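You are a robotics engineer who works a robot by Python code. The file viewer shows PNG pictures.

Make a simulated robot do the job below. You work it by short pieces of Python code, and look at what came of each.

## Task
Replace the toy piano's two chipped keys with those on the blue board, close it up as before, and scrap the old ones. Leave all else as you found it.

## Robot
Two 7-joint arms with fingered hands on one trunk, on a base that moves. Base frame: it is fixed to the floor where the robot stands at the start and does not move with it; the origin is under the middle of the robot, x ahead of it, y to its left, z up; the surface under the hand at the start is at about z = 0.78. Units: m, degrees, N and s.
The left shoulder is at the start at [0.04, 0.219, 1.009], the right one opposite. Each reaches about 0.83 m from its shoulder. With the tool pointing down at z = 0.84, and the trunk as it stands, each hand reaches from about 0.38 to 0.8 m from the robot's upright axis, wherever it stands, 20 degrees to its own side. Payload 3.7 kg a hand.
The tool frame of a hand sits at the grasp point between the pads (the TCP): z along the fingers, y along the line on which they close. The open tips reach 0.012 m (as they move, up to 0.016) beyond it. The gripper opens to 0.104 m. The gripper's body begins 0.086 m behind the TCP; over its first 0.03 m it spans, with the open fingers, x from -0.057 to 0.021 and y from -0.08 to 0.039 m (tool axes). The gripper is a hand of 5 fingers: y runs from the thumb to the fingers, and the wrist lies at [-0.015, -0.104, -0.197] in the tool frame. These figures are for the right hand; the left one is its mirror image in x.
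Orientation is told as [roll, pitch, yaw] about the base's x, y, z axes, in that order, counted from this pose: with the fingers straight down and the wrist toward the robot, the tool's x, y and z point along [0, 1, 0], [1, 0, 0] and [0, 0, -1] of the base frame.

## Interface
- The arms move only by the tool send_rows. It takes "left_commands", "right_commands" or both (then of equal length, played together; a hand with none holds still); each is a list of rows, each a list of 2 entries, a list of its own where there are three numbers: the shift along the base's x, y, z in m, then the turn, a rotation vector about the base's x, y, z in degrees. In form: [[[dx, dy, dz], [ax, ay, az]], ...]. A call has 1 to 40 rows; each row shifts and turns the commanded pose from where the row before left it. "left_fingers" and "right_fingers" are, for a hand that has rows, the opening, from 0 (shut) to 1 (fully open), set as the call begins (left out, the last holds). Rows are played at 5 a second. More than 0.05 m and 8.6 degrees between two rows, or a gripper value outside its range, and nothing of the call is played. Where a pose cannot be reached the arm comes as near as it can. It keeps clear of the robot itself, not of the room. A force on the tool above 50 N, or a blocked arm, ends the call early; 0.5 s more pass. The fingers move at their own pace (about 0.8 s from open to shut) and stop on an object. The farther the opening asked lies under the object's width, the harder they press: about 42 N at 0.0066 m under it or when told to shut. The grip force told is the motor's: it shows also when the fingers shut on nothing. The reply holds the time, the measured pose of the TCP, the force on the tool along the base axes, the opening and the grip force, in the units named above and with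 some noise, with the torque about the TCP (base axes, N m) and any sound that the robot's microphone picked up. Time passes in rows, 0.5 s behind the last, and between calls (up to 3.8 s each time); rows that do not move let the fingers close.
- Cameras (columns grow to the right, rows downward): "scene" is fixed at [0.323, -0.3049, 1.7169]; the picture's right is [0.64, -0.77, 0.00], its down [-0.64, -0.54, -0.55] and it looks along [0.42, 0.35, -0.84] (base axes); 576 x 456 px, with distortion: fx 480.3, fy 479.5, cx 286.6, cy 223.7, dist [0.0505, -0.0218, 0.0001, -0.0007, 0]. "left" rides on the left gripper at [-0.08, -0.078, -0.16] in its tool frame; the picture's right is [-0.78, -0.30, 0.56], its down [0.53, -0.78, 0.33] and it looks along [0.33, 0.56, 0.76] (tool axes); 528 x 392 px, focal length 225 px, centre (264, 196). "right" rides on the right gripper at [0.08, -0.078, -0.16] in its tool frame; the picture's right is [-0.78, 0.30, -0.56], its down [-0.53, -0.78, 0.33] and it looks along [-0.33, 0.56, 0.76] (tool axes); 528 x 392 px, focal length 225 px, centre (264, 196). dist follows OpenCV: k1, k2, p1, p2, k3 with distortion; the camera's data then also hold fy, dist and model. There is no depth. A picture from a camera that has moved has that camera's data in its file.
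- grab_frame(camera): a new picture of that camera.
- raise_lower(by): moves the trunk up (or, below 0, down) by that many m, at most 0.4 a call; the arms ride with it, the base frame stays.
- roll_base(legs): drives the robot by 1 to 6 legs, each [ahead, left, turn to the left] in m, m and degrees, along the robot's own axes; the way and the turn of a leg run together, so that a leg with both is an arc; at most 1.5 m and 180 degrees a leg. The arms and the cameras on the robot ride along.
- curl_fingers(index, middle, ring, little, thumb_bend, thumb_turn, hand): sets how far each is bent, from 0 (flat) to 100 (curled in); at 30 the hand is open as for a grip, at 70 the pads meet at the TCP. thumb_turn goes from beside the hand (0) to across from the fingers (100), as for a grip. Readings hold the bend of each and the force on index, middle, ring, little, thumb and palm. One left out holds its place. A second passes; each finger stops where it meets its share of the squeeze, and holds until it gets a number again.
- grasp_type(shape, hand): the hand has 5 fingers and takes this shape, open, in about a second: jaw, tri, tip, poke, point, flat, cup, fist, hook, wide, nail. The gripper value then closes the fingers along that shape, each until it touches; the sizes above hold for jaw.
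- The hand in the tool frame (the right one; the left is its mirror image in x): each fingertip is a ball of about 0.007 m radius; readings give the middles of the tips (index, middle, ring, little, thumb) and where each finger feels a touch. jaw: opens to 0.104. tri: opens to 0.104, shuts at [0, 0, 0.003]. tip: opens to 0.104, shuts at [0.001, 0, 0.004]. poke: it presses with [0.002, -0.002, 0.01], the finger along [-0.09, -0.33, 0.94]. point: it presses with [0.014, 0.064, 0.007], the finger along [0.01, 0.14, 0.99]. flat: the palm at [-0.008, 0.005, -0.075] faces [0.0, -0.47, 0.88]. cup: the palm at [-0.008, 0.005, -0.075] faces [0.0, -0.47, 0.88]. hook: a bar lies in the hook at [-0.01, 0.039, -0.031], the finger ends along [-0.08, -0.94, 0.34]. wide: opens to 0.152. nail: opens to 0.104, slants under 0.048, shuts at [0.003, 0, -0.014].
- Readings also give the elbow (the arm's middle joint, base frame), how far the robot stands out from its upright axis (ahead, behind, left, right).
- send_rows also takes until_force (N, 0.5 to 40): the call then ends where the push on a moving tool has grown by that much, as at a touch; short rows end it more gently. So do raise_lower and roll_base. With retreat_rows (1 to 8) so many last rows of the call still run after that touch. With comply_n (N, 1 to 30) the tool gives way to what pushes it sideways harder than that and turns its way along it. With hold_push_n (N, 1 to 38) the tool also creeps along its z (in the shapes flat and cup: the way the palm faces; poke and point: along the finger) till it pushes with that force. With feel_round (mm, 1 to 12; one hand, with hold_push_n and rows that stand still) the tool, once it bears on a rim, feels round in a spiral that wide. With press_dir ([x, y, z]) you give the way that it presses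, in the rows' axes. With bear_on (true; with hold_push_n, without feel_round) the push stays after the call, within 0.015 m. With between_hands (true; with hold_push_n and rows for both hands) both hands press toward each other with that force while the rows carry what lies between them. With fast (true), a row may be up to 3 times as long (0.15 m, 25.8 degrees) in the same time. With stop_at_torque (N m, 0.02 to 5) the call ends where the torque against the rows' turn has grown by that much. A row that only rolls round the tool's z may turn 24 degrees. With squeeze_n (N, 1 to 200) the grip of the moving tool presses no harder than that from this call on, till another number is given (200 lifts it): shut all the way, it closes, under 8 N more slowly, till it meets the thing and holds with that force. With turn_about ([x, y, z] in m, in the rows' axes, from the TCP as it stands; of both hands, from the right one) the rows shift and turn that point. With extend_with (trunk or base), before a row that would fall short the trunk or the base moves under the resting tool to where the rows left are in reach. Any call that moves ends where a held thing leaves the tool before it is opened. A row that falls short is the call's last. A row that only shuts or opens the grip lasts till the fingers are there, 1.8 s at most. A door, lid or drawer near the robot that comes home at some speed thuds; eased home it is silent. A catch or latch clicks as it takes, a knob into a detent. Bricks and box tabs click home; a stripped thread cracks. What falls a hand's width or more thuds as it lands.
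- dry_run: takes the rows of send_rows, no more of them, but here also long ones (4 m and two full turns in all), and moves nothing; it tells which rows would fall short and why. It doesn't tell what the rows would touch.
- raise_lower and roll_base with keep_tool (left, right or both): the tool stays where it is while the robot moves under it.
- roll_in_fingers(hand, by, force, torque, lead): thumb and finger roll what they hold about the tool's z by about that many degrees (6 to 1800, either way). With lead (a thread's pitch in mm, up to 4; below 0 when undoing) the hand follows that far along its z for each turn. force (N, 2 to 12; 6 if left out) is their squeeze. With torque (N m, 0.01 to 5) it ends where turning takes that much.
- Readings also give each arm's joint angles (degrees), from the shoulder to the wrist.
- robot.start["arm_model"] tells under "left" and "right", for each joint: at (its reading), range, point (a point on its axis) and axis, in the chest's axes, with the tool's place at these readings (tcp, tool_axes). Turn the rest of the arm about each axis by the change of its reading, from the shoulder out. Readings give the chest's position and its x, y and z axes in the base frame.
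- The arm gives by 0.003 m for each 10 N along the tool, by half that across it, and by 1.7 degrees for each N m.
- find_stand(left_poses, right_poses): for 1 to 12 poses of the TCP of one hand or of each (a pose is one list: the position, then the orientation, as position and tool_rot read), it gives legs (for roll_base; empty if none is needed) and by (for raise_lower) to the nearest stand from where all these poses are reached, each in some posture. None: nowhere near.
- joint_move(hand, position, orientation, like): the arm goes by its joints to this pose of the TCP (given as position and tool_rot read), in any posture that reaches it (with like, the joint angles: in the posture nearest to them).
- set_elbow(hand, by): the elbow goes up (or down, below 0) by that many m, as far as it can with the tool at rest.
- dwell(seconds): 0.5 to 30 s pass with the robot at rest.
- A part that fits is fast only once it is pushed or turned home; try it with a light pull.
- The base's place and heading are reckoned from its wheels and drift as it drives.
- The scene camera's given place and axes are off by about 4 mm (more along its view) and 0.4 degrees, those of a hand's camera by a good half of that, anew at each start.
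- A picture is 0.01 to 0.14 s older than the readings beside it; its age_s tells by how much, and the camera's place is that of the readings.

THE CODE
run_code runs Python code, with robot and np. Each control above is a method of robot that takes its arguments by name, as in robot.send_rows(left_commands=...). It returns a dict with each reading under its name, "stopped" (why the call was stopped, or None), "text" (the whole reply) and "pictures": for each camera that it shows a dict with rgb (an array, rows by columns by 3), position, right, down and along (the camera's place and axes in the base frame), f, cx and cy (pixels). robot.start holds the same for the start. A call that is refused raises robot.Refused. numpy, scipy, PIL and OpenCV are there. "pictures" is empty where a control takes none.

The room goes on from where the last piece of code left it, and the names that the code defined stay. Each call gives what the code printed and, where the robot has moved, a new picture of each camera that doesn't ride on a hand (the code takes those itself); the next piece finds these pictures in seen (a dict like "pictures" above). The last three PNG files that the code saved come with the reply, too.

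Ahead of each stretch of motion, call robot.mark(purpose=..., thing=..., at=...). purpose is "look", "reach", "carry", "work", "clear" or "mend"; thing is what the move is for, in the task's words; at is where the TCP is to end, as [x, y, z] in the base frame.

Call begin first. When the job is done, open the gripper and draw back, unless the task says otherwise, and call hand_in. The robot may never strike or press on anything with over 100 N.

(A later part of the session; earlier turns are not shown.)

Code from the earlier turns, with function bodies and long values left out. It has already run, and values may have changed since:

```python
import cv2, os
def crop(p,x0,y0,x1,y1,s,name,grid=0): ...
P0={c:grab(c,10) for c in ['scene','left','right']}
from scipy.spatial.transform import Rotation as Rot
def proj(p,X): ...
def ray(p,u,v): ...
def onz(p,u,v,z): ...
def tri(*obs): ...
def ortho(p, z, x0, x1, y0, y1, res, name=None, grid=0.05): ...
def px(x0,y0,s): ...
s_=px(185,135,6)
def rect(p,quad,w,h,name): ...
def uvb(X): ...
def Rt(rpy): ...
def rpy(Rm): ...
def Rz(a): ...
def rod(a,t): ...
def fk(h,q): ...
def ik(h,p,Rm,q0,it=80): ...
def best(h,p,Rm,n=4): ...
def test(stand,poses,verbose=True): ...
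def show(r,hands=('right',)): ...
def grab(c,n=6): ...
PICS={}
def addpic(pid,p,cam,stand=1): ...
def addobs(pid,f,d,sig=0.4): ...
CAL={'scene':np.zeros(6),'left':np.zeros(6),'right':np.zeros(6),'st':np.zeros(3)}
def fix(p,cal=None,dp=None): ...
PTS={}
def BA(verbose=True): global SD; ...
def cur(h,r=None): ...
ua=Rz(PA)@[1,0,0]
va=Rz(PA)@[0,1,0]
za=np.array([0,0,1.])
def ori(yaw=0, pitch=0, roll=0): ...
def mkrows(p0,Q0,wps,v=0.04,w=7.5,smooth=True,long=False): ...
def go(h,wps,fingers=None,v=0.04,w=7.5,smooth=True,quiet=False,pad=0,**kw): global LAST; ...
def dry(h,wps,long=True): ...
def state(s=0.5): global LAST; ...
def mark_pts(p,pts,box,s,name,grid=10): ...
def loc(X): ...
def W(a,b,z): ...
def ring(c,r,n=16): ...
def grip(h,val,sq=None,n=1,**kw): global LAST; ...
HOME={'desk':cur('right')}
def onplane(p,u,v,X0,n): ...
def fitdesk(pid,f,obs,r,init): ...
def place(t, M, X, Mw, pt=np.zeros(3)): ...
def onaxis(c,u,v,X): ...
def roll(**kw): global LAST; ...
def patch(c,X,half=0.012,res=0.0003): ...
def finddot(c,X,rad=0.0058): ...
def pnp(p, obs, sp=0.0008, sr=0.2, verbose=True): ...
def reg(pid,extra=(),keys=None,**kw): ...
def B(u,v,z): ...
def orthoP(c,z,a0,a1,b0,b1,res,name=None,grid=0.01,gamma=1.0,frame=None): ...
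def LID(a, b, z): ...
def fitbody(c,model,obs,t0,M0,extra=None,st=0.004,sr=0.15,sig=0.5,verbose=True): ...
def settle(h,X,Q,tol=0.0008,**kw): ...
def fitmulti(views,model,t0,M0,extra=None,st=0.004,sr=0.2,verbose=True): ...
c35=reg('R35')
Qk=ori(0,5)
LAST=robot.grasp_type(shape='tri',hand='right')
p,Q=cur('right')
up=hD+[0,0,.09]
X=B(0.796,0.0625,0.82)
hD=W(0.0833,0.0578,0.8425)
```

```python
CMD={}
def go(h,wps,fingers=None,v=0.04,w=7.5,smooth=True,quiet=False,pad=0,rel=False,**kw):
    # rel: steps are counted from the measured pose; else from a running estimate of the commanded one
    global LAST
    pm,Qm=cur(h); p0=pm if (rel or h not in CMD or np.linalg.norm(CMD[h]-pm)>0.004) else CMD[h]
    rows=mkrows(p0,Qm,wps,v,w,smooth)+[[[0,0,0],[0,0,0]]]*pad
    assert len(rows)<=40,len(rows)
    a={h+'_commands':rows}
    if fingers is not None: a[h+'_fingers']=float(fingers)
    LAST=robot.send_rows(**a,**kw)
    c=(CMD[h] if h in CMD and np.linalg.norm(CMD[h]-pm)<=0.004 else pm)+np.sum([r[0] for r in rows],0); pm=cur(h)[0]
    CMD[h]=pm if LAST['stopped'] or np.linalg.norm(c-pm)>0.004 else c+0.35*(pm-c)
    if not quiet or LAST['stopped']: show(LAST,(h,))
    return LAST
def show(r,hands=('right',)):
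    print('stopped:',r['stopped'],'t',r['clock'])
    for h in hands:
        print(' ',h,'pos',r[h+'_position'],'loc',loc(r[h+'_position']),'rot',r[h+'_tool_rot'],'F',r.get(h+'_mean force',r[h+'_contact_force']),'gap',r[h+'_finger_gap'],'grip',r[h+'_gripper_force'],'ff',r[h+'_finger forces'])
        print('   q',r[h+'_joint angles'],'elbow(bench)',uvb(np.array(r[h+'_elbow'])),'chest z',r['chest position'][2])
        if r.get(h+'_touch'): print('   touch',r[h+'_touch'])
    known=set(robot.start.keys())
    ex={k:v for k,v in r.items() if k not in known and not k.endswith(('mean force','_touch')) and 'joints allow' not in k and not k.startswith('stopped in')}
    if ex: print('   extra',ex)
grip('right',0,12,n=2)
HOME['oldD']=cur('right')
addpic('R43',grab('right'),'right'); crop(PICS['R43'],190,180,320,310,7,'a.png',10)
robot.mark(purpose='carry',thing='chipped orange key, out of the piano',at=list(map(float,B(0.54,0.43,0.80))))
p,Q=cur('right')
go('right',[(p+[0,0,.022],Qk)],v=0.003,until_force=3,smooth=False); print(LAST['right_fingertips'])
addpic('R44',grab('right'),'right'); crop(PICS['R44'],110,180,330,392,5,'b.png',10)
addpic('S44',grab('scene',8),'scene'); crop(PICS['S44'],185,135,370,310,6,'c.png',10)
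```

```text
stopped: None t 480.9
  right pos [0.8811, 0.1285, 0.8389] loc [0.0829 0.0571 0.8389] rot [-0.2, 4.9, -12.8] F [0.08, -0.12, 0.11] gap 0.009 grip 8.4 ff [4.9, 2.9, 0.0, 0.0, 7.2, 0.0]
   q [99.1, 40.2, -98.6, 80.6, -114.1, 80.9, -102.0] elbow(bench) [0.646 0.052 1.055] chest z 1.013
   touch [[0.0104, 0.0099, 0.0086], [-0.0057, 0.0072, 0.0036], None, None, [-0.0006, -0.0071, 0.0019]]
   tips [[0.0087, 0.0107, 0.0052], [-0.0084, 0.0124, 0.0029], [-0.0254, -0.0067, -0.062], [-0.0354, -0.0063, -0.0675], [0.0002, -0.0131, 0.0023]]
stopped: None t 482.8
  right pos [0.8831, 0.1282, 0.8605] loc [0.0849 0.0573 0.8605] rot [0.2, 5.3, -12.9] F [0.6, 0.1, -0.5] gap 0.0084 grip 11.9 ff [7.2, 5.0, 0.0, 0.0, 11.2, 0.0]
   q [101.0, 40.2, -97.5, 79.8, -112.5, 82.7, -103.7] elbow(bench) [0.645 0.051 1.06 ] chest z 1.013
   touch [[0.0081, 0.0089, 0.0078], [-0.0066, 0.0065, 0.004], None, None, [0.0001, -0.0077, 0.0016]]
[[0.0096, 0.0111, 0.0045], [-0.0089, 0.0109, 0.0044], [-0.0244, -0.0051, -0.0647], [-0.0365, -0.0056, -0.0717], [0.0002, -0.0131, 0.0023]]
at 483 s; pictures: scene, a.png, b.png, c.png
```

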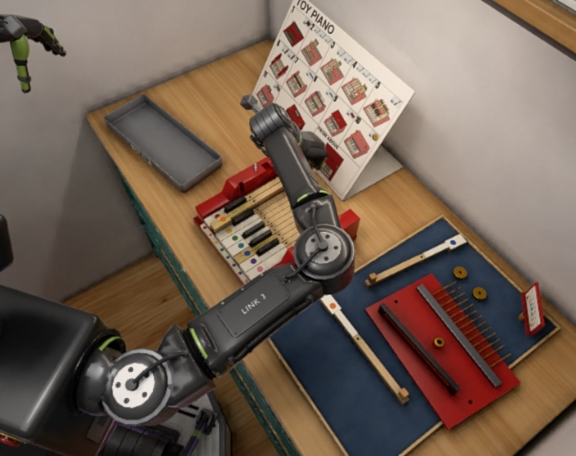

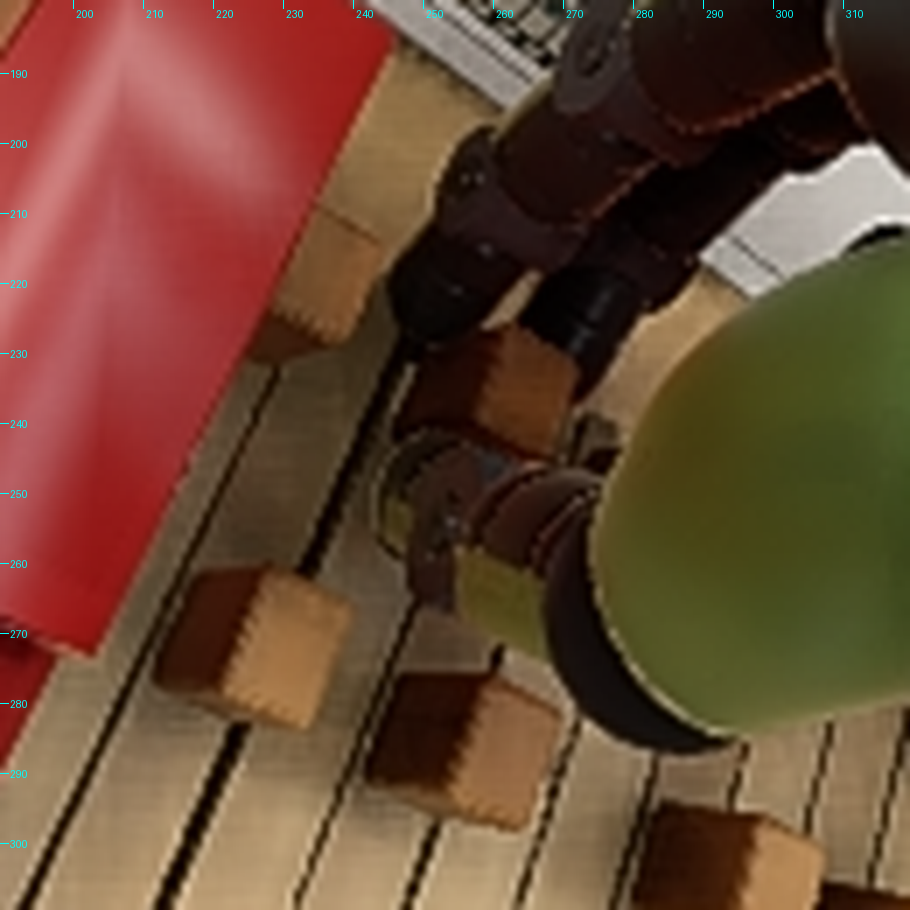

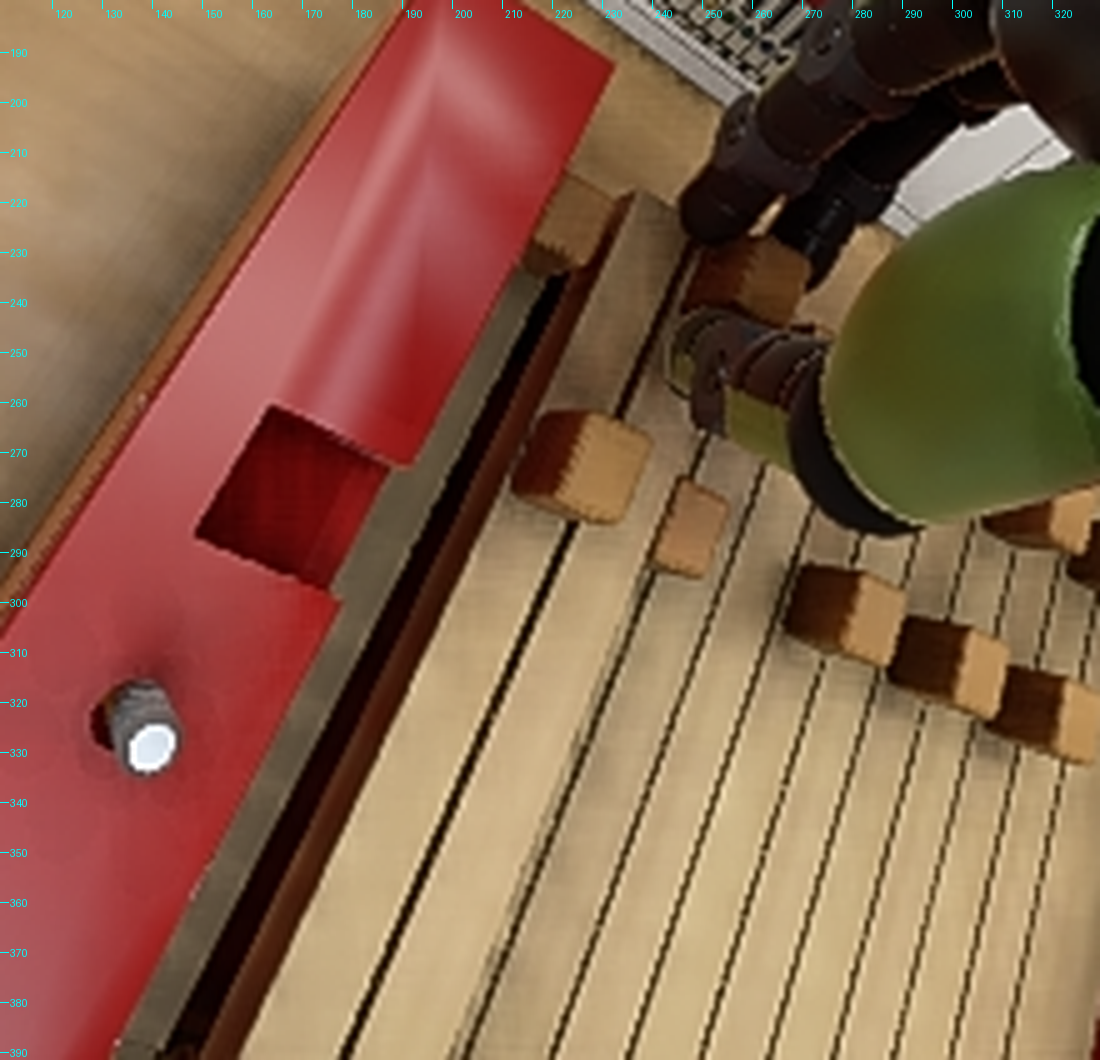

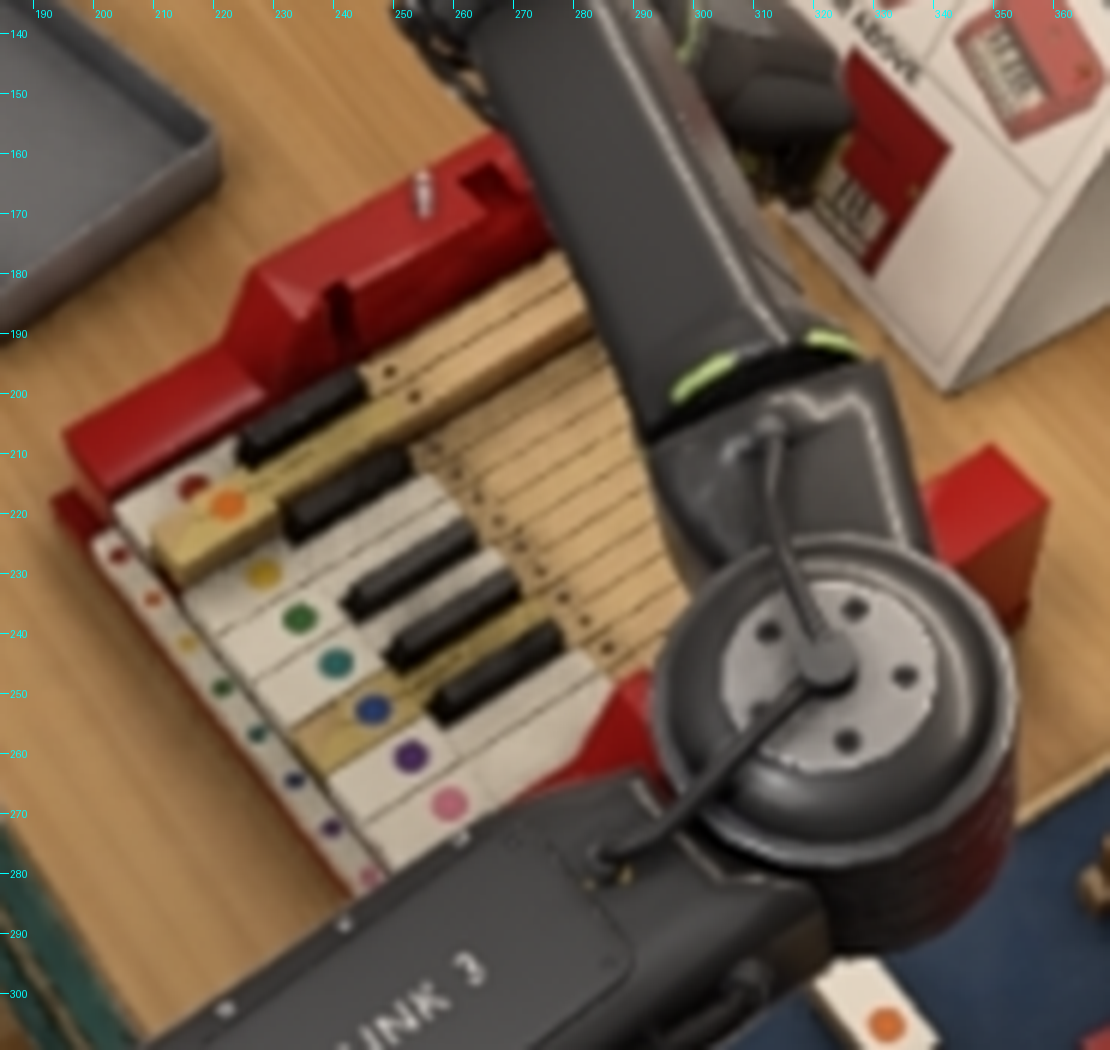

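```python
ph,Qh=HOME['oldD']
robot.mark(purpose='mend',thing='black key lifted along; set back on its pin',at=list(map(float,ph)))
p,Q=cur('right'); CMD['right']=ph+[0,0,.022]+0.5*(p-ph-[0,0,.022])
go('right',[(ph+[0,0,.0205],Qh)],v=0.002,smooth=False)
addpic('S45',grab('scene',8),'scene'); crop(PICS['S45'],195,170,300,260,10,'a.png',10)
addpic('R45',grab('right'),'right'); crop(PICS['R45'],110,180,330,392,5,'b.png',10)
cS=fix(PICS['S0'])
for nm,X,q in (('dot',PTS['orange'],(228,505)),('holeD',W(-.0447,.0585,.8268),(414,397)),('holeC#',W(-.0447,.0725,.8268),(390,371))):
    print(nm,(proj(cS,X)+.5-[185,135])*6,onaxis(cS,*s_(*q),X))
```

```text
stopped: None t 483.3
  right pos [0.8819, 0.1291, 0.8625] loc [0.0835 0.0579 0.8625] rot [-0.2, 4.8, -12.4] F [0.3, 1.6, -0.7] gap 0.0084 grip 12.3 ff [7.4, 4.8, 0.0, 0.0, 11.0, 0.1]
   q [101.1, 40.1, -97.7, 80.3, -113.0, 82.6, -103.8] elbow(bench) [0.643 0.052 1.062] chest z 1.013
   touch [[0.008, 0.0095, 0.0071], [-0.0059, 0.007, 0.0037], None, None, [0.0003, -0.0079, 0.0023]]
dot [229.0898 530.5132] (np.float64(0.8432513758735737), array([ 0.0011, -0.0008, -0.    ]))
holeD [413.3374 422.8429] (np.float64(0.8433038715665991), array([ 0.0008, -0.0008,  0.    ]))
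holeC# [392.2486 398.5687] (np.float64(0.8444118285180958), array([ 0.0001, -0.0001,  0.    ]))
at 483 s; pictures: scene, a.png, b.png
```

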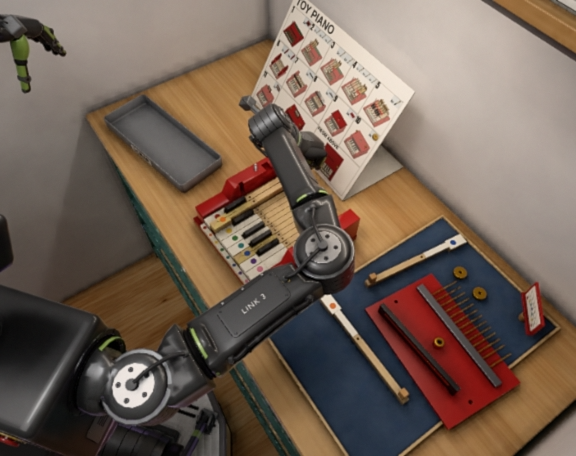

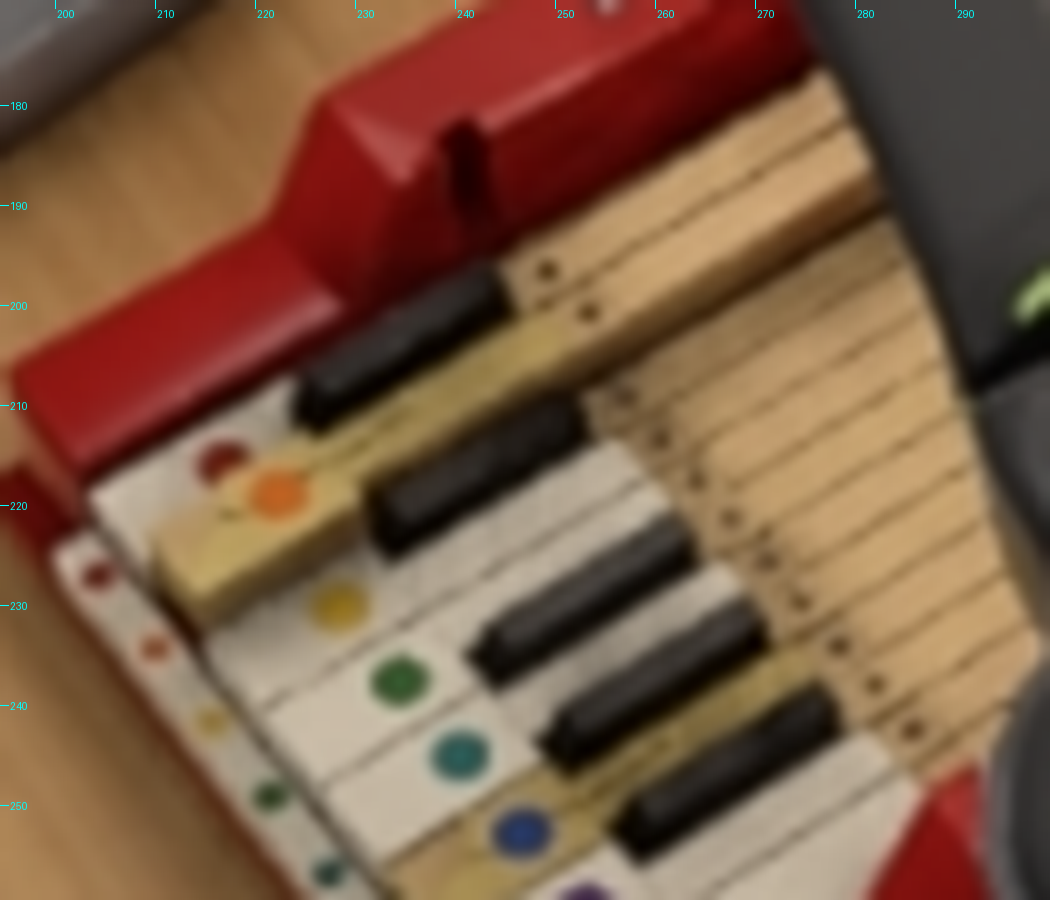

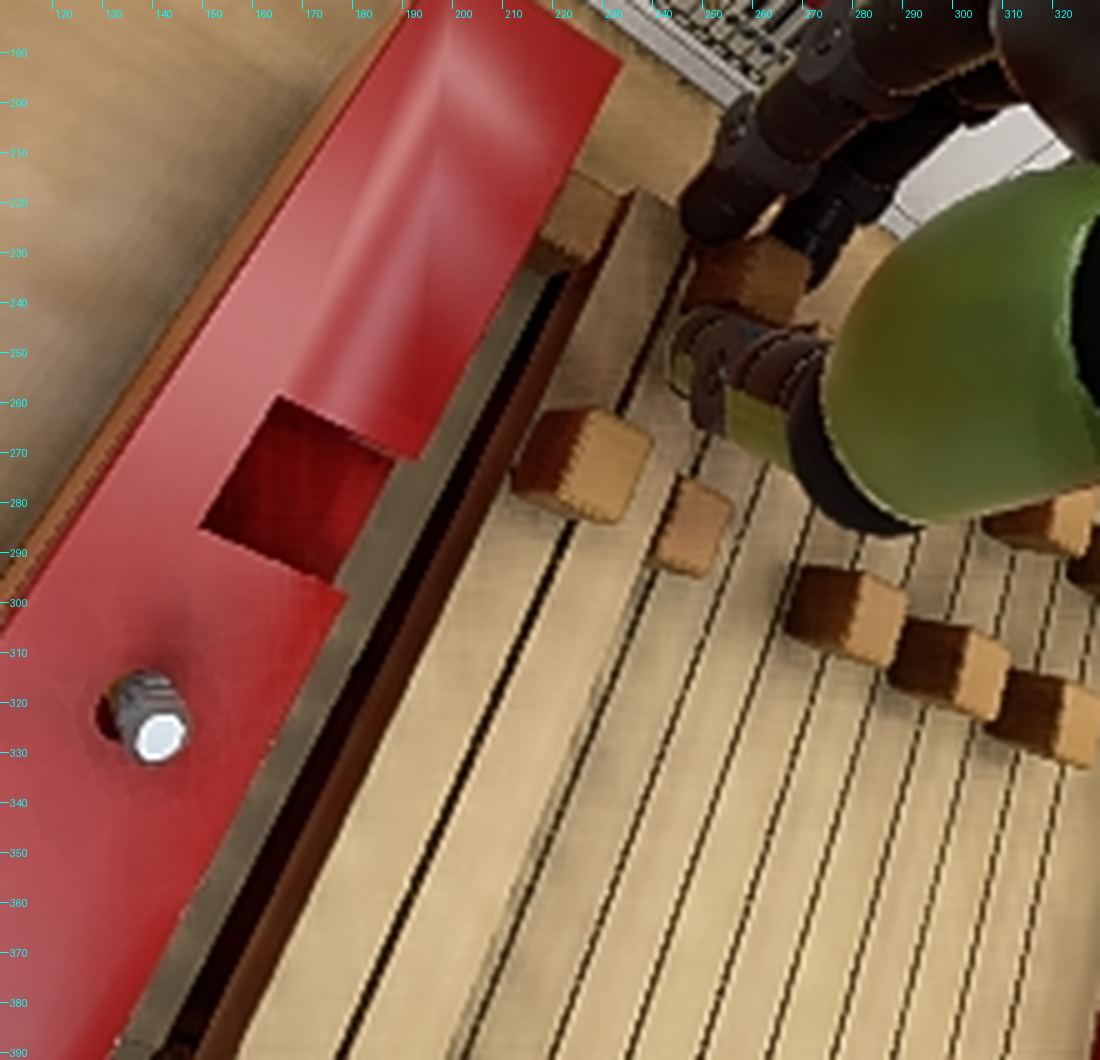

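```python
pr=P0['right']; p0_,Q0_=np.array(robot.start['right_position']),Rt(robot.start['right_tool_rot'])
def camM(p):
    M=np.stack([p['right'],p['down'],p['along']],1); U,_,Vt=np.linalg.svd(M); return U@Vt
CT={}
for h in ('left','right'):
    pr=P0[h]; Q0_=Rt(robot.start[h+'_tool_rot']); CT[h]=(Q0_.T@(pr['position']-np.array(robot.start[h+'_position'])),Q0_.T@camM(pr)); print(CT[h][0])
def tcp_of(p,c=None):
    # the TCP that a picture implies: from its own data (c None), or from a registered camera c
    off,Mc=CT[p['cam']]
    if c is None: M=camM(p); pos=p['position']
    else:
        k=CAL[p['cam']]; M=camM(c)@Rot.from_rotvec(k[3:]).as_matrix().T; pos=c['position']-M@k[:3]
    Q=M@Mc.T; return pos-Q@off,Q
for k in ('R41','R42','R43','R44','R45'):
    p,Q=tcp_of(PICS[k]); print(k,loc(p),np.round(rpy(Q),2))
def track(cref,cnew,X,half=0.009,res=0.0003):
    a,ok,A,B_=patch(cref,X,half,res); b,ok2,_,_=patch(cnew,X,half+0.003,res)
    g=lambda im:cv2.GaussianBlur(im,(0,0),1.2)
    m=cv2.matchTemplate(g(b),g(a),cv2.TM_CCOEFF_NORMED); _,sc,_,(j,i)=cv2.minMaxLoc(m); n=m.shape[0]//2
    if not(0<i<m.shape[0]-1 and 0<j<m.shape[1]-1) or not ok2.all() or not ok.all(): return None,0
    di=0.5*(m[i-1,j]-m[i+1,j])/(m[i-1,j]-2*m[i,j]+m[i+1,j]); dj=0.5*(m[i,j-1]-m[i,j+1])/(m[i,j-1]-2*m[i,j]+m[i,j+1])
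    return proj(cnew,X+[(i+di-n)*res,(j+dj-n)*res,0]),sc
ST=[W(.1015,.097,.8675),W(.1015,.129,.8675),W(.036,.1165,.8675),W(.019,.1165,.8675),W(.0467,.003,.848),W(.0467,-.0245,.848),W(.0467,-.051,.848),W(0.0,.1124,.8857),W(.036,.097,.8675)]
def regref(pid,cref,pts,half=0.005,minsc=0.85,dots=True,**kw):
    c=fix(PICS[pid]); ex=[]
    for X in pts:
        q,sc=track(cref,c,X,half)
        if q is not None and sc>minsc: ex.append((X,q,0.3))
    return reg(pid,ex,keys=None if dots else ['Odot'],**kw)
c43=fix(PICS['R43'])
for k in ('R41','R42','R44','R45'):
    c=regref(k,c43,ST,sp=0.0015,sr=0.3); p,Q=tcp_of(PICS[k],c); print(k,loc(p),np.round(rpy(Q),2))
```

```text
[-0.079  -0.0772 -0.1582]
[ 0.0817 -0.0761 -0.1585]
R41 [0.0812 0.0593 0.8857] [ -0.34   5.12 -13.17]
R42 [0.0827 0.0575 0.8409] [ -0.12   5.02 -12.64]
R43 [0.0828 0.0573 0.841 ] [ -0.14   4.92 -12.69]
R44 [0.0817 0.0568 0.8608] [  0.09   5.24 -12.84]
R45 [0.082  0.0576 0.862 ] [ -0.17   4.64 -12.34]
pnp n=5 dpos [ 1.3 -1.2 -1.6] drot [ 0.24 -0.05 -0.  ] err [0.2 0.2 0.1 0.1 0.1]
R41 [0.0834 0.0589 0.8842] [ -0.22   4.97 -13.02]
pnp n=9 dpos [-0.1  0.  -0.1] drot [ 0.04  0.02 -0.02] err [0.2 0.1 0.  0.1 0.2 0.1 0.2 0.1 0.4]
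R42 [0.0828 0.0575 0.8408] [ -0.13   4.99 -12.61]
pnp n=6 dpos [ 0.8 -0.4  1.7] drot [0.16 0.02 0.  ] err [0.2 0.1 0.2 0.2 0.2 0.1]
R44 [0.0831 0.0568 0.8626] [  0.13   5.1  -12.76]
pnp n=6 dpos [ 0.1 -0.5  0.6] drot [ 0.13 -0.03 -0.02] err [0.1 0.1 0.2 0.1 0.2 0. ]
R45 [0.0826 0.0574 0.8626] [ -0.11   4.57 -12.24]
at 483 s; pictures: none, as the robot has not moved
```

```python
CMQ={}
def slerp(Qa,Qb,f): return Rot.from_rotvec(f*Rot.from_matrix(Qb@Qa.T).as_rotvec()).as_matrix()@Qa
def ang(Qa,Qb): return np.degrees(Rot.from_matrix(Qb@Qa.T).magnitude())
def est(h):
    pm,Qm=cur(h)
    return (CMD[h] if h in CMD and np.linalg.norm(CMD[h]-pm)<0.005 else pm),(CMQ[h] if h in CMQ and ang(CMQ[h],Qm)<1.2 else Qm)
def send(h,rows,fingers=None,quiet=False,**kw):
    global LAST
    c,Qc=est(h); a={h+'_commands':rows}
    if fingers is not None: a[h+'_fingers']=float(fingers)
    LAST=robot.send_rows(**a,**kw)
    for r in rows: c=c+r[0]; Qc=Rot.from_rotvec(r[1],degrees=True).as_matrix()@Qc
    pm,Qm=cur(h)
    if LAST['stopped'] or kw.get('hold_push_n') or kw.get('comply_n'):
        c=0.5*(c+pm) if np.linalg.norm((c-pm)[:2])<0.003 else pm.copy(); c[2]=pm[2]; CMD[h]=c; CMQ[h]=slerp(Qc,Qm,.3) if ang(Qc,Qm)<1 else Qm
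    else:
        CMD[h]=c+0.25*(pm-c) if np.linalg.norm(c-pm)<0.005 else pm; CMQ[h]=slerp(Qc,Qm,.25) if ang(Qc,Qm)<1.2 else Qm
    if not quiet or LAST['stopped']: show(LAST,(h,))
    return LAST
def go(h,wps,fingers=None,v=0.04,w=7.5,smooth=True,quiet=False,pad=0,**kw):
    rows=mkrows(*est(h),wps,v,w,smooth)+[[[0,0,0],[0,0,0]]]*pad
    assert len(rows)<=40,len(rows)
    return send(h,rows,fingers,quiet,**kw)
def step(h,d,rot=(0,0,0),n=1,**kw):
    # a relative move in the piano's axes: d in m, rot (about a, b, z) in degrees
    D=d[0]*ua+d[1]*va+d[2]*za; r=rot[0]*ua+rot[1]*va+rot[2]*za
    return send(h,[[[float(x) for x in D/n],[float(x) for x in r/n]]]*n,**kw)
step('right',(0,0,-0.001),(0,0.3,-0.5),quiet=True)
step('right',(0,0,-0.008),n=5,until_force=2)
addpic('S46',grab('scene',8),'scene'); crop(PICS['S46'],195,170,300,260,10,'a.png',10)
addpic('R46',grab('right'),'right'); crop(PICS['R46'],110,180,330,392,5,'b.png',10)
c=regref('R46',c43,ST,sp=0.0015,sr=0.3); p,Q=tcp_of(PICS['R46'],c); print(loc(p),np.round(rpy(Q),2))
```

```text
stopped: stopped in row 5 (right hand): the force on the tool changed by as much as was asked; the commanded pose now lies on the row's line, as far along as the tool got t 485.3
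  right pos [0.8812, 0.13, 0.8551] loc [0.0826 0.0586 0.8551] rot [0.2, 5.0, -13.1] F [2.1, -1.3, -0.5] gap 0.0084 grip 12.0 ff [8.0, 5.7, 0.0, 0.0, 10.4, 0.0]
   q [100.5, 40.1, -97.8, 80.3, -113.1, 82.5, -102.6] elbow(bench) [0.643 0.053 1.057] chest z 1.013
   touch [[0.0086, 0.0092, 0.0071], [-0.0066, 0.0076, 0.0036], None, None, [0.0, -0.007, 0.0024]]
pnp n=6 dpos [ 0.1 -0.8 -0.2] drot [ 0.07  0.03 -0.07] err [0.2 0.3 0.2 0.  0.1 0.1]
[0.0824 0.0574 0.8563] [  0.04   5.   -13.07]
at 485 s; pictures: scene, a.png, b.png
```

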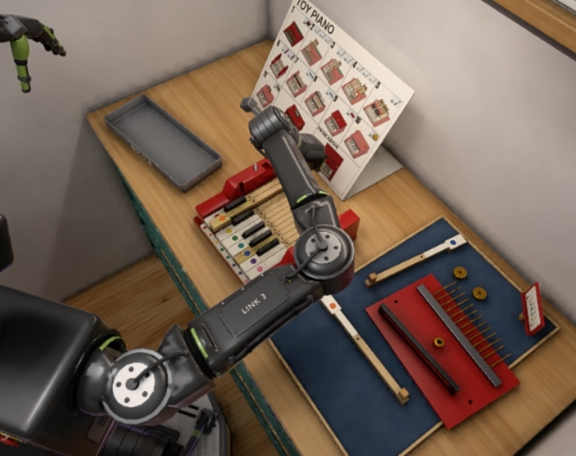

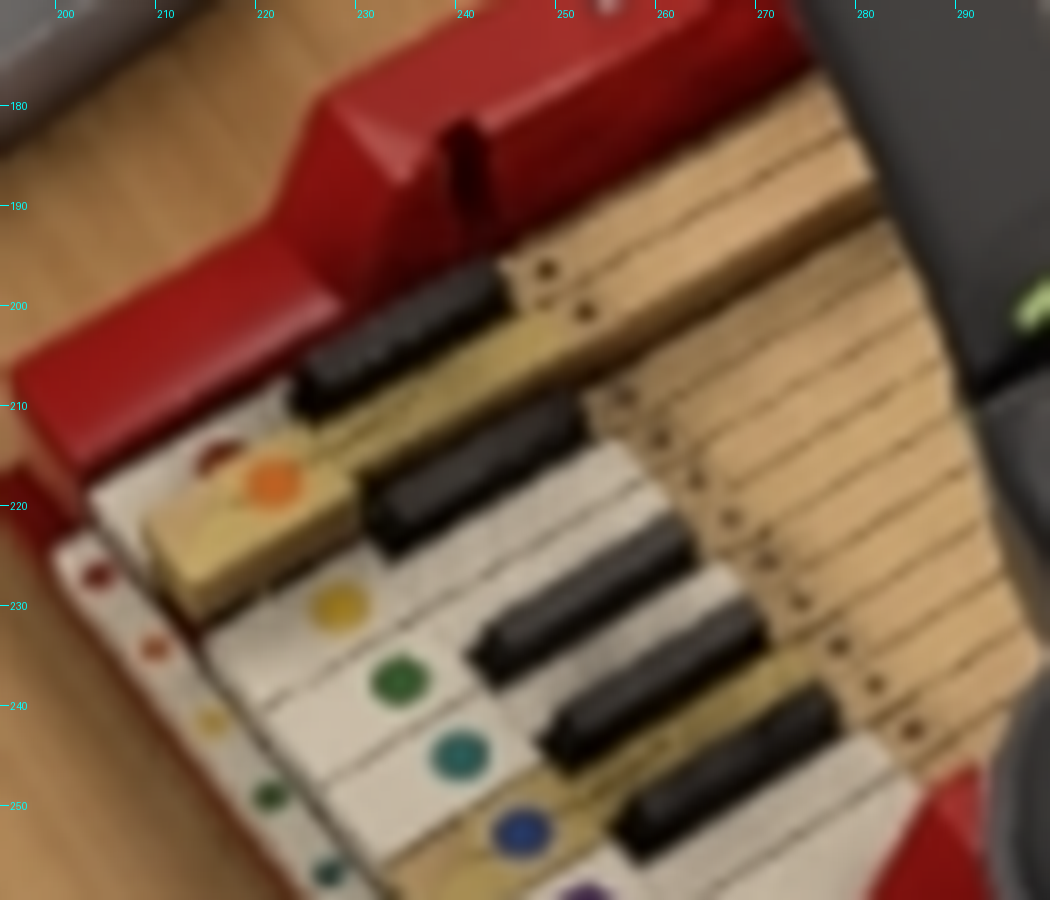

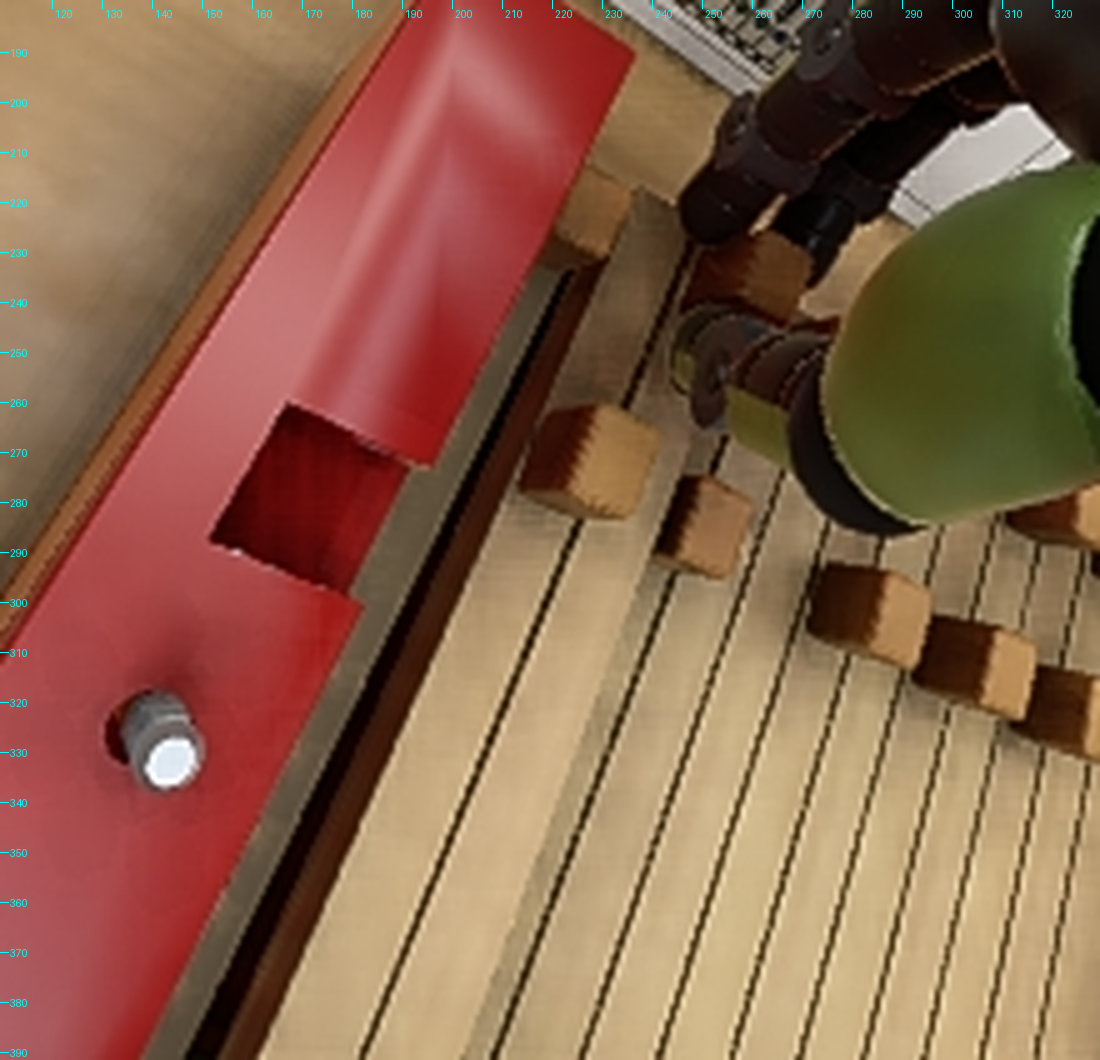

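```python
step('right',(0.0013,0,0),n=3,quiet=True); state(); show(LAST)
addpic('S47',grab('scene',8),'scene'); crop(PICS['S47'],195,170,300,260,10,'a.png',10)
addpic('R47',grab('right'),'right'); crop(PICS['R47'],110,180,330,392,5,'b.png',10)
c=regref('R47',c43,ST,sp=0.0015,sr=0.3); p,Q=tcp_of(PICS['R47'],c); print(loc(p),np.round(rpy(Q),2))
```

```text
stopped: None t 486.5
  right pos [0.8812, 0.1301, 0.8552] loc [0.0826 0.0587 0.8552] rot [0.2, 5.0, -13.1] F [2.14, -0.58, -0.24] gap 0.0084 grip 12.0 ff [8.0, 5.9, 0.1, 0.0, 10.3, 0.1]
   q [100.5, 40.1, -97.8, 80.3, -113.2, 82.5, -102.6] elbow(bench) [0.643 0.053 1.057] chest z 1.013
   touch [[0.0085, 0.0091, 0.0065], [-0.0055, 0.0077, 0.0042], None, None, [-0.0006, -0.007, 0.0015]]
pnp n=6 dpos [ 0.1 -0.8 -0.2] drot [ 0.08  0.03 -0.08] err [0.2 0.3 0.2 0.  0.1 0.1]
[0.0824 0.0575 0.8564] [  0.05   4.98 -13.04]
at 487 s; pictures: scene, a.png, b.png
```

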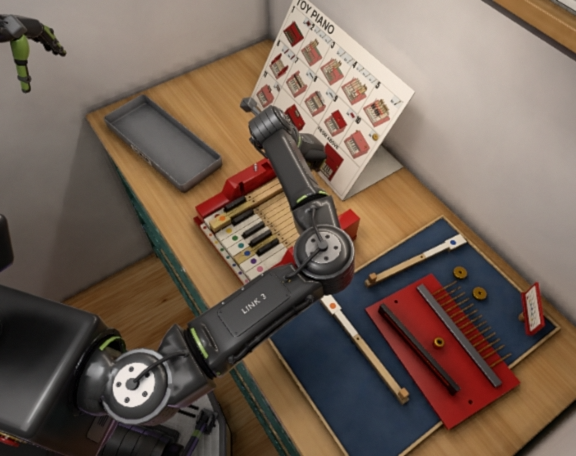

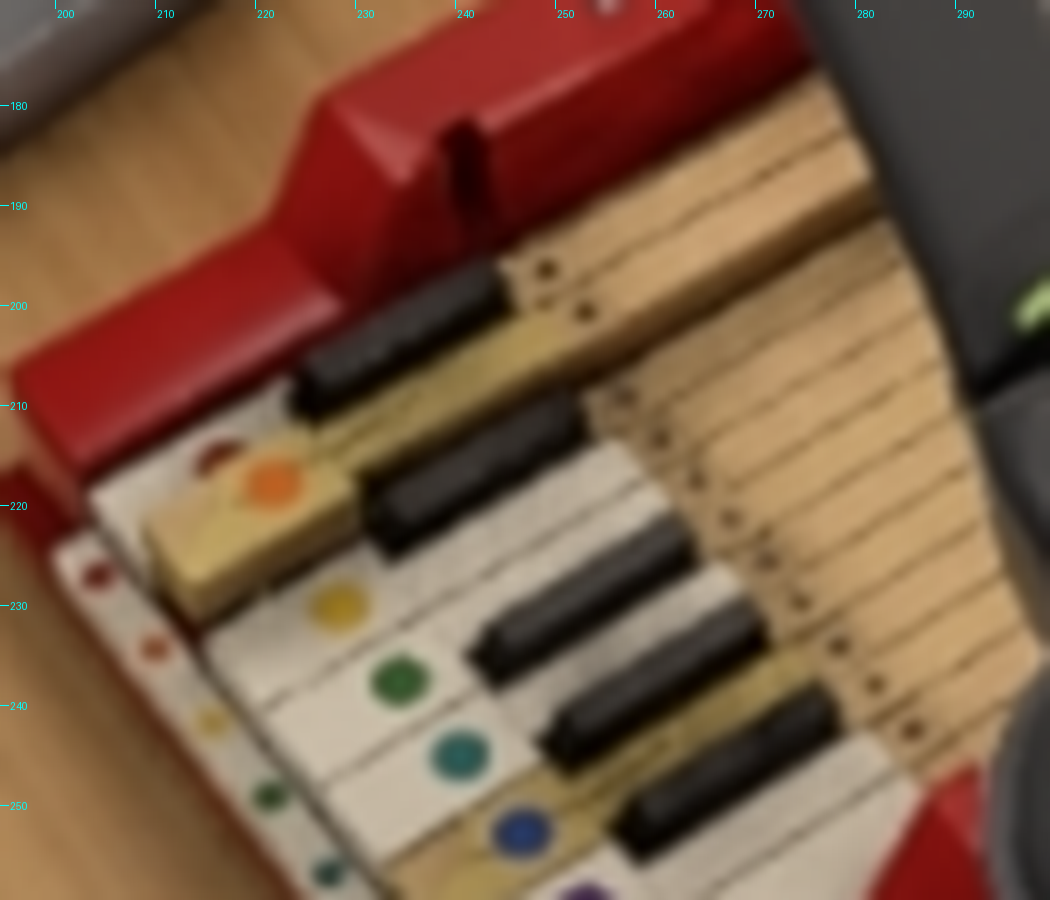

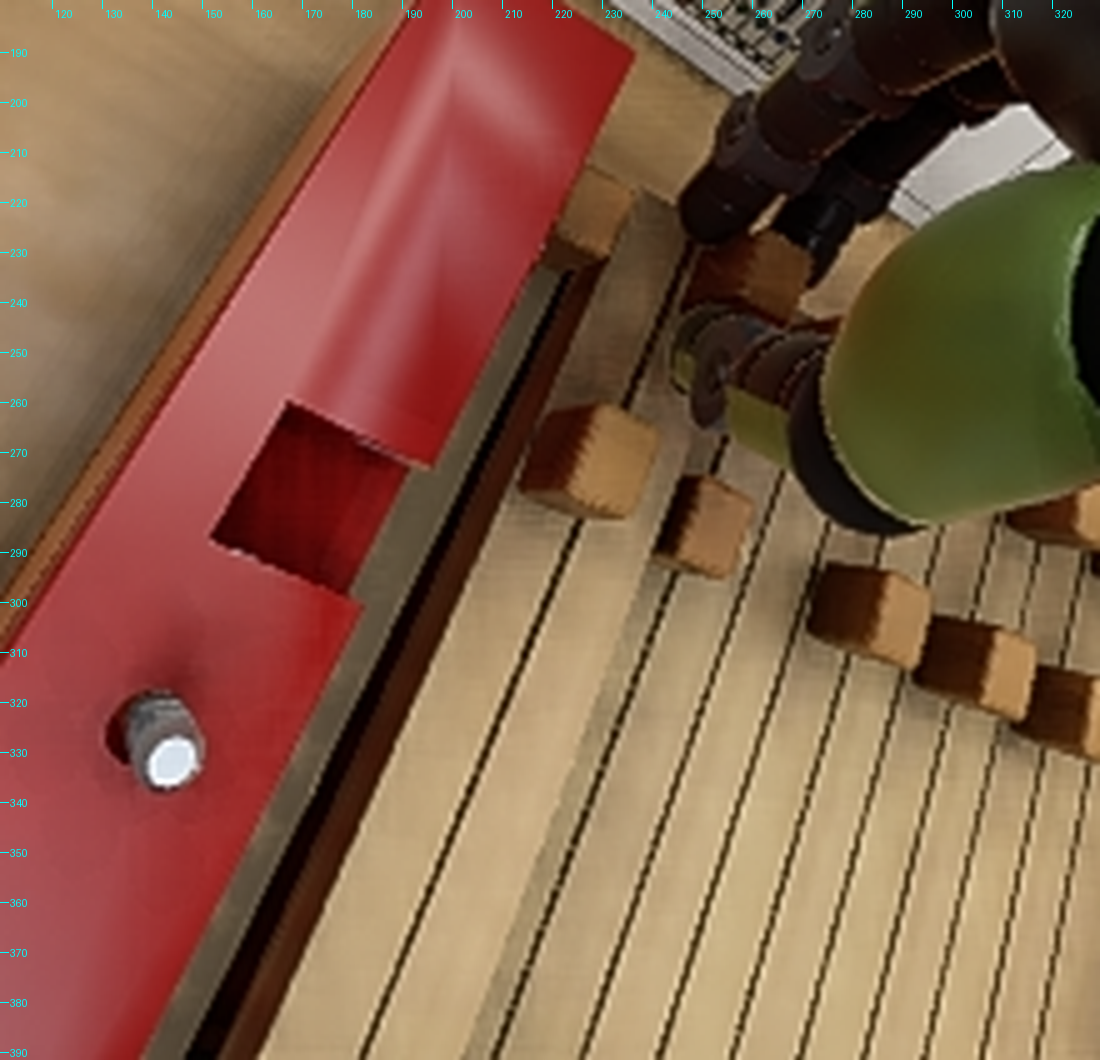

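```python
step('right',(0.0015,0,0),n=2,quiet=True); state(); show(LAST)
addpic('S47',grab('scene',8),'scene'); crop(PICS['S47'],195,170,300,260,10,'a.png',10)
addpic('R47',grab('right'),'right'); crop(PICS['R47'],110,180,330,392,5,'b.png',10)
c=regref('R47',c43,ST,sp=0.0015,sr=0.3); p,Q=tcp_of(PICS['R47'],c); print(loc(p),np.round(rpy(Q),2))
```

```text
stopped: None t 487.7
  right pos [0.8819, 0.1288, 0.8547] loc [0.0836 0.0576 0.8547] rot [0.2, 5.0, -13.1] F [0.36, 0.07, -0.76] gap 0.0084 grip 11.9 ff [7.5, 5.3, 0.1, 0.0, 11.3, 0.1]
   q [100.4, 40.0, -97.8, 79.8, -113.1, 82.3, -103.0] elbow(bench) [0.645 0.052 1.058] chest z 1.013
   touch [[0.0082, 0.0094, 0.0067], [-0.0064, 0.0066, 0.0034], None, None, [0.0, -0.007, 0.0021]]
pnp n=6 dpos [-0.4 -0.2 -0.1] drot [ 0.01 -0.06  0.06] err [0.2 0.2 0.1 0.  0.1 0.1]
[0.084  0.0575 0.8566] [  0.11   5.12 -13.02]
at 488 s; pictures: scene, a.png, b.png
```

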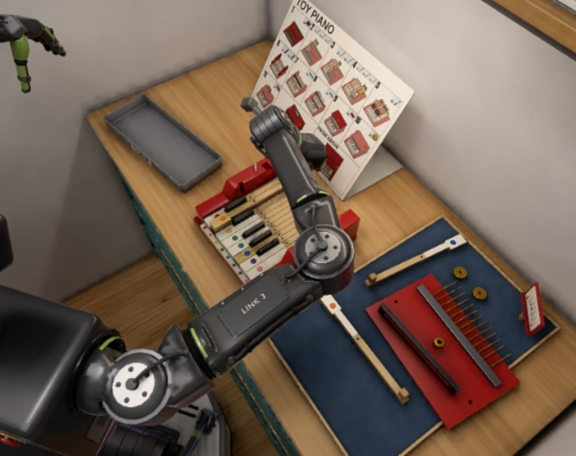

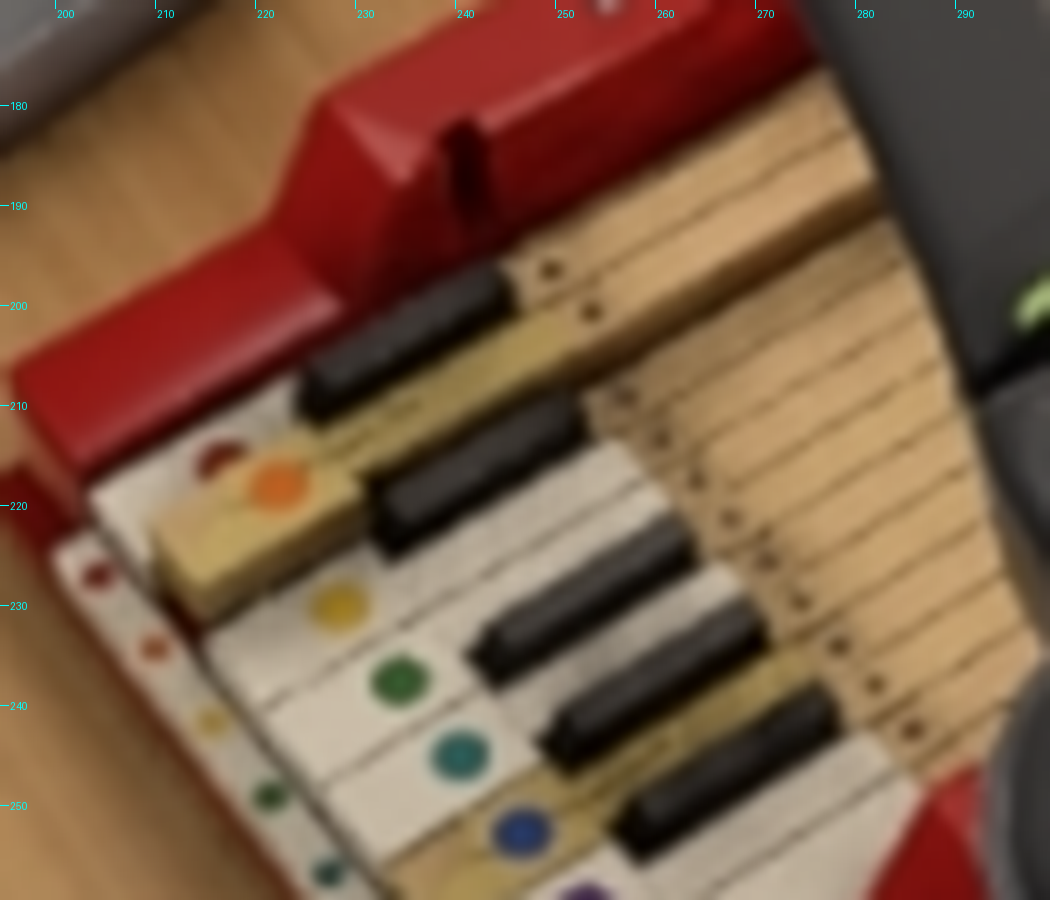

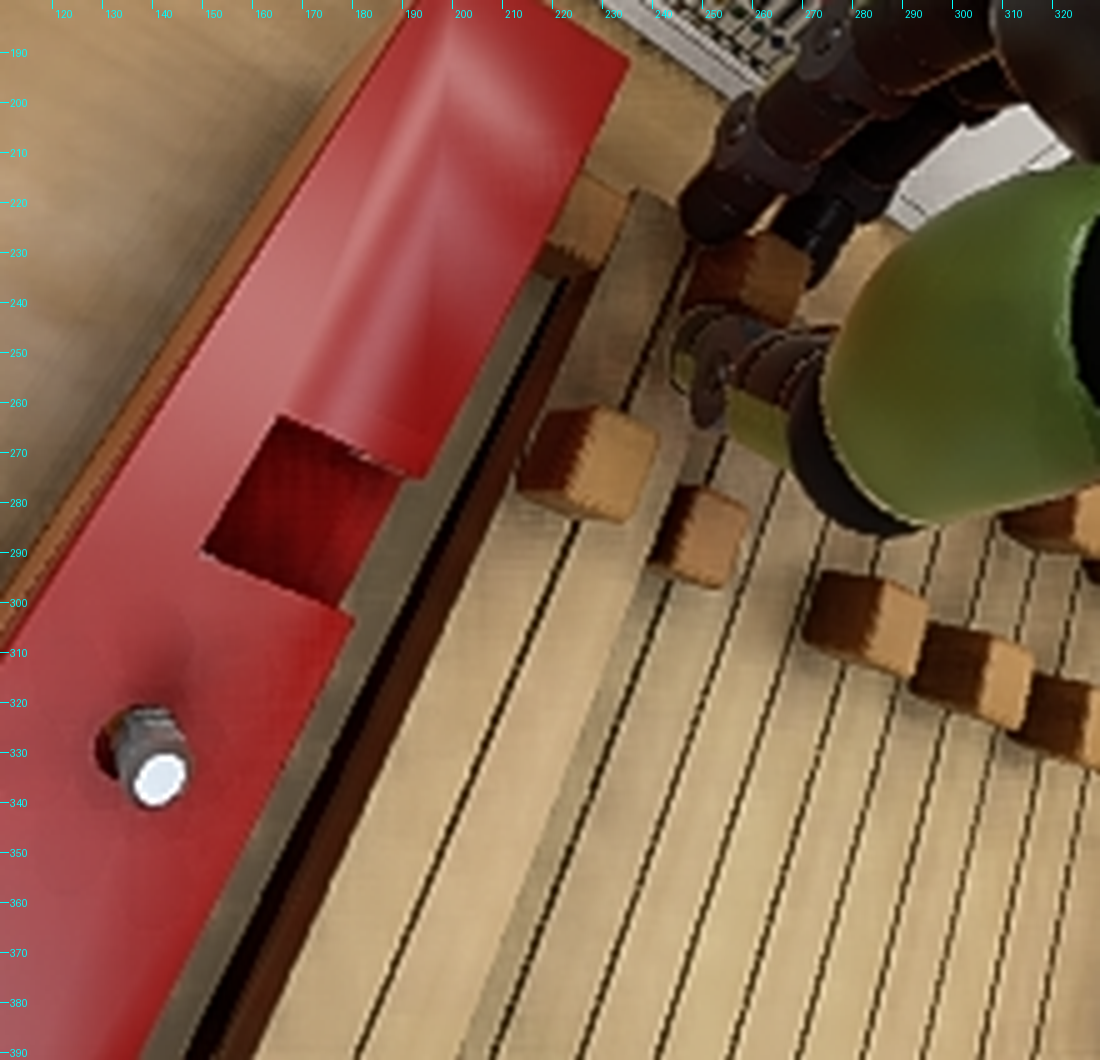

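```python
step('right',(0,0,-0.003),(0,-1.0,0),n=4,quiet=True); state(); show(LAST)
addpic('S48',grab('scene',8),'scene'); crop(PICS['S48'],195,170,300,260,10,'a.png',10)
addpic('R48',grab('right'),'right'); crop(PICS['R48'],110,180,330,392,5,'b.png',10)
c=regref('R48',c43,ST,sp=0.0015,sr=0.3); p,Q=tcp_of(PICS['R48'],c); print(loc(p),np.round(rpy(Q),2))
```

```text
stopped: None t 489.3
  right pos [0.8812, 0.1301, 0.8513] loc [0.0826 0.0587 0.8513] rot [-0.2, 3.9, -13.3] F [0.01, 0.33, -0.67] gap 0.0083 grip 12.1 ff [6.9, 4.3, 0.1, 0.0, 10.8, 0.0]
   q [100.2, 40.1, -98.3, 80.9, -114.6, 82.1, -101.6] elbow(bench) [0.643 0.053 1.055] chest z 1.013
   touch [[0.0079, 0.0086, 0.0082], [-0.0061, 0.0073, 0.0044], None, None, [-0.0001, -0.0069, 0.0021]]
pnp n=8 dpos [ 0.6 -0.1 -1.9] drot [-0.13  0.29 -0.42] err [0.9 0.4 0.8 0.5 0.3 0.2 0.1 0.4]
[0.0835 0.0571 0.8511] [ -0.7    3.97 -13.11]
at 489 s; pictures: scene, a.png, b.png
```

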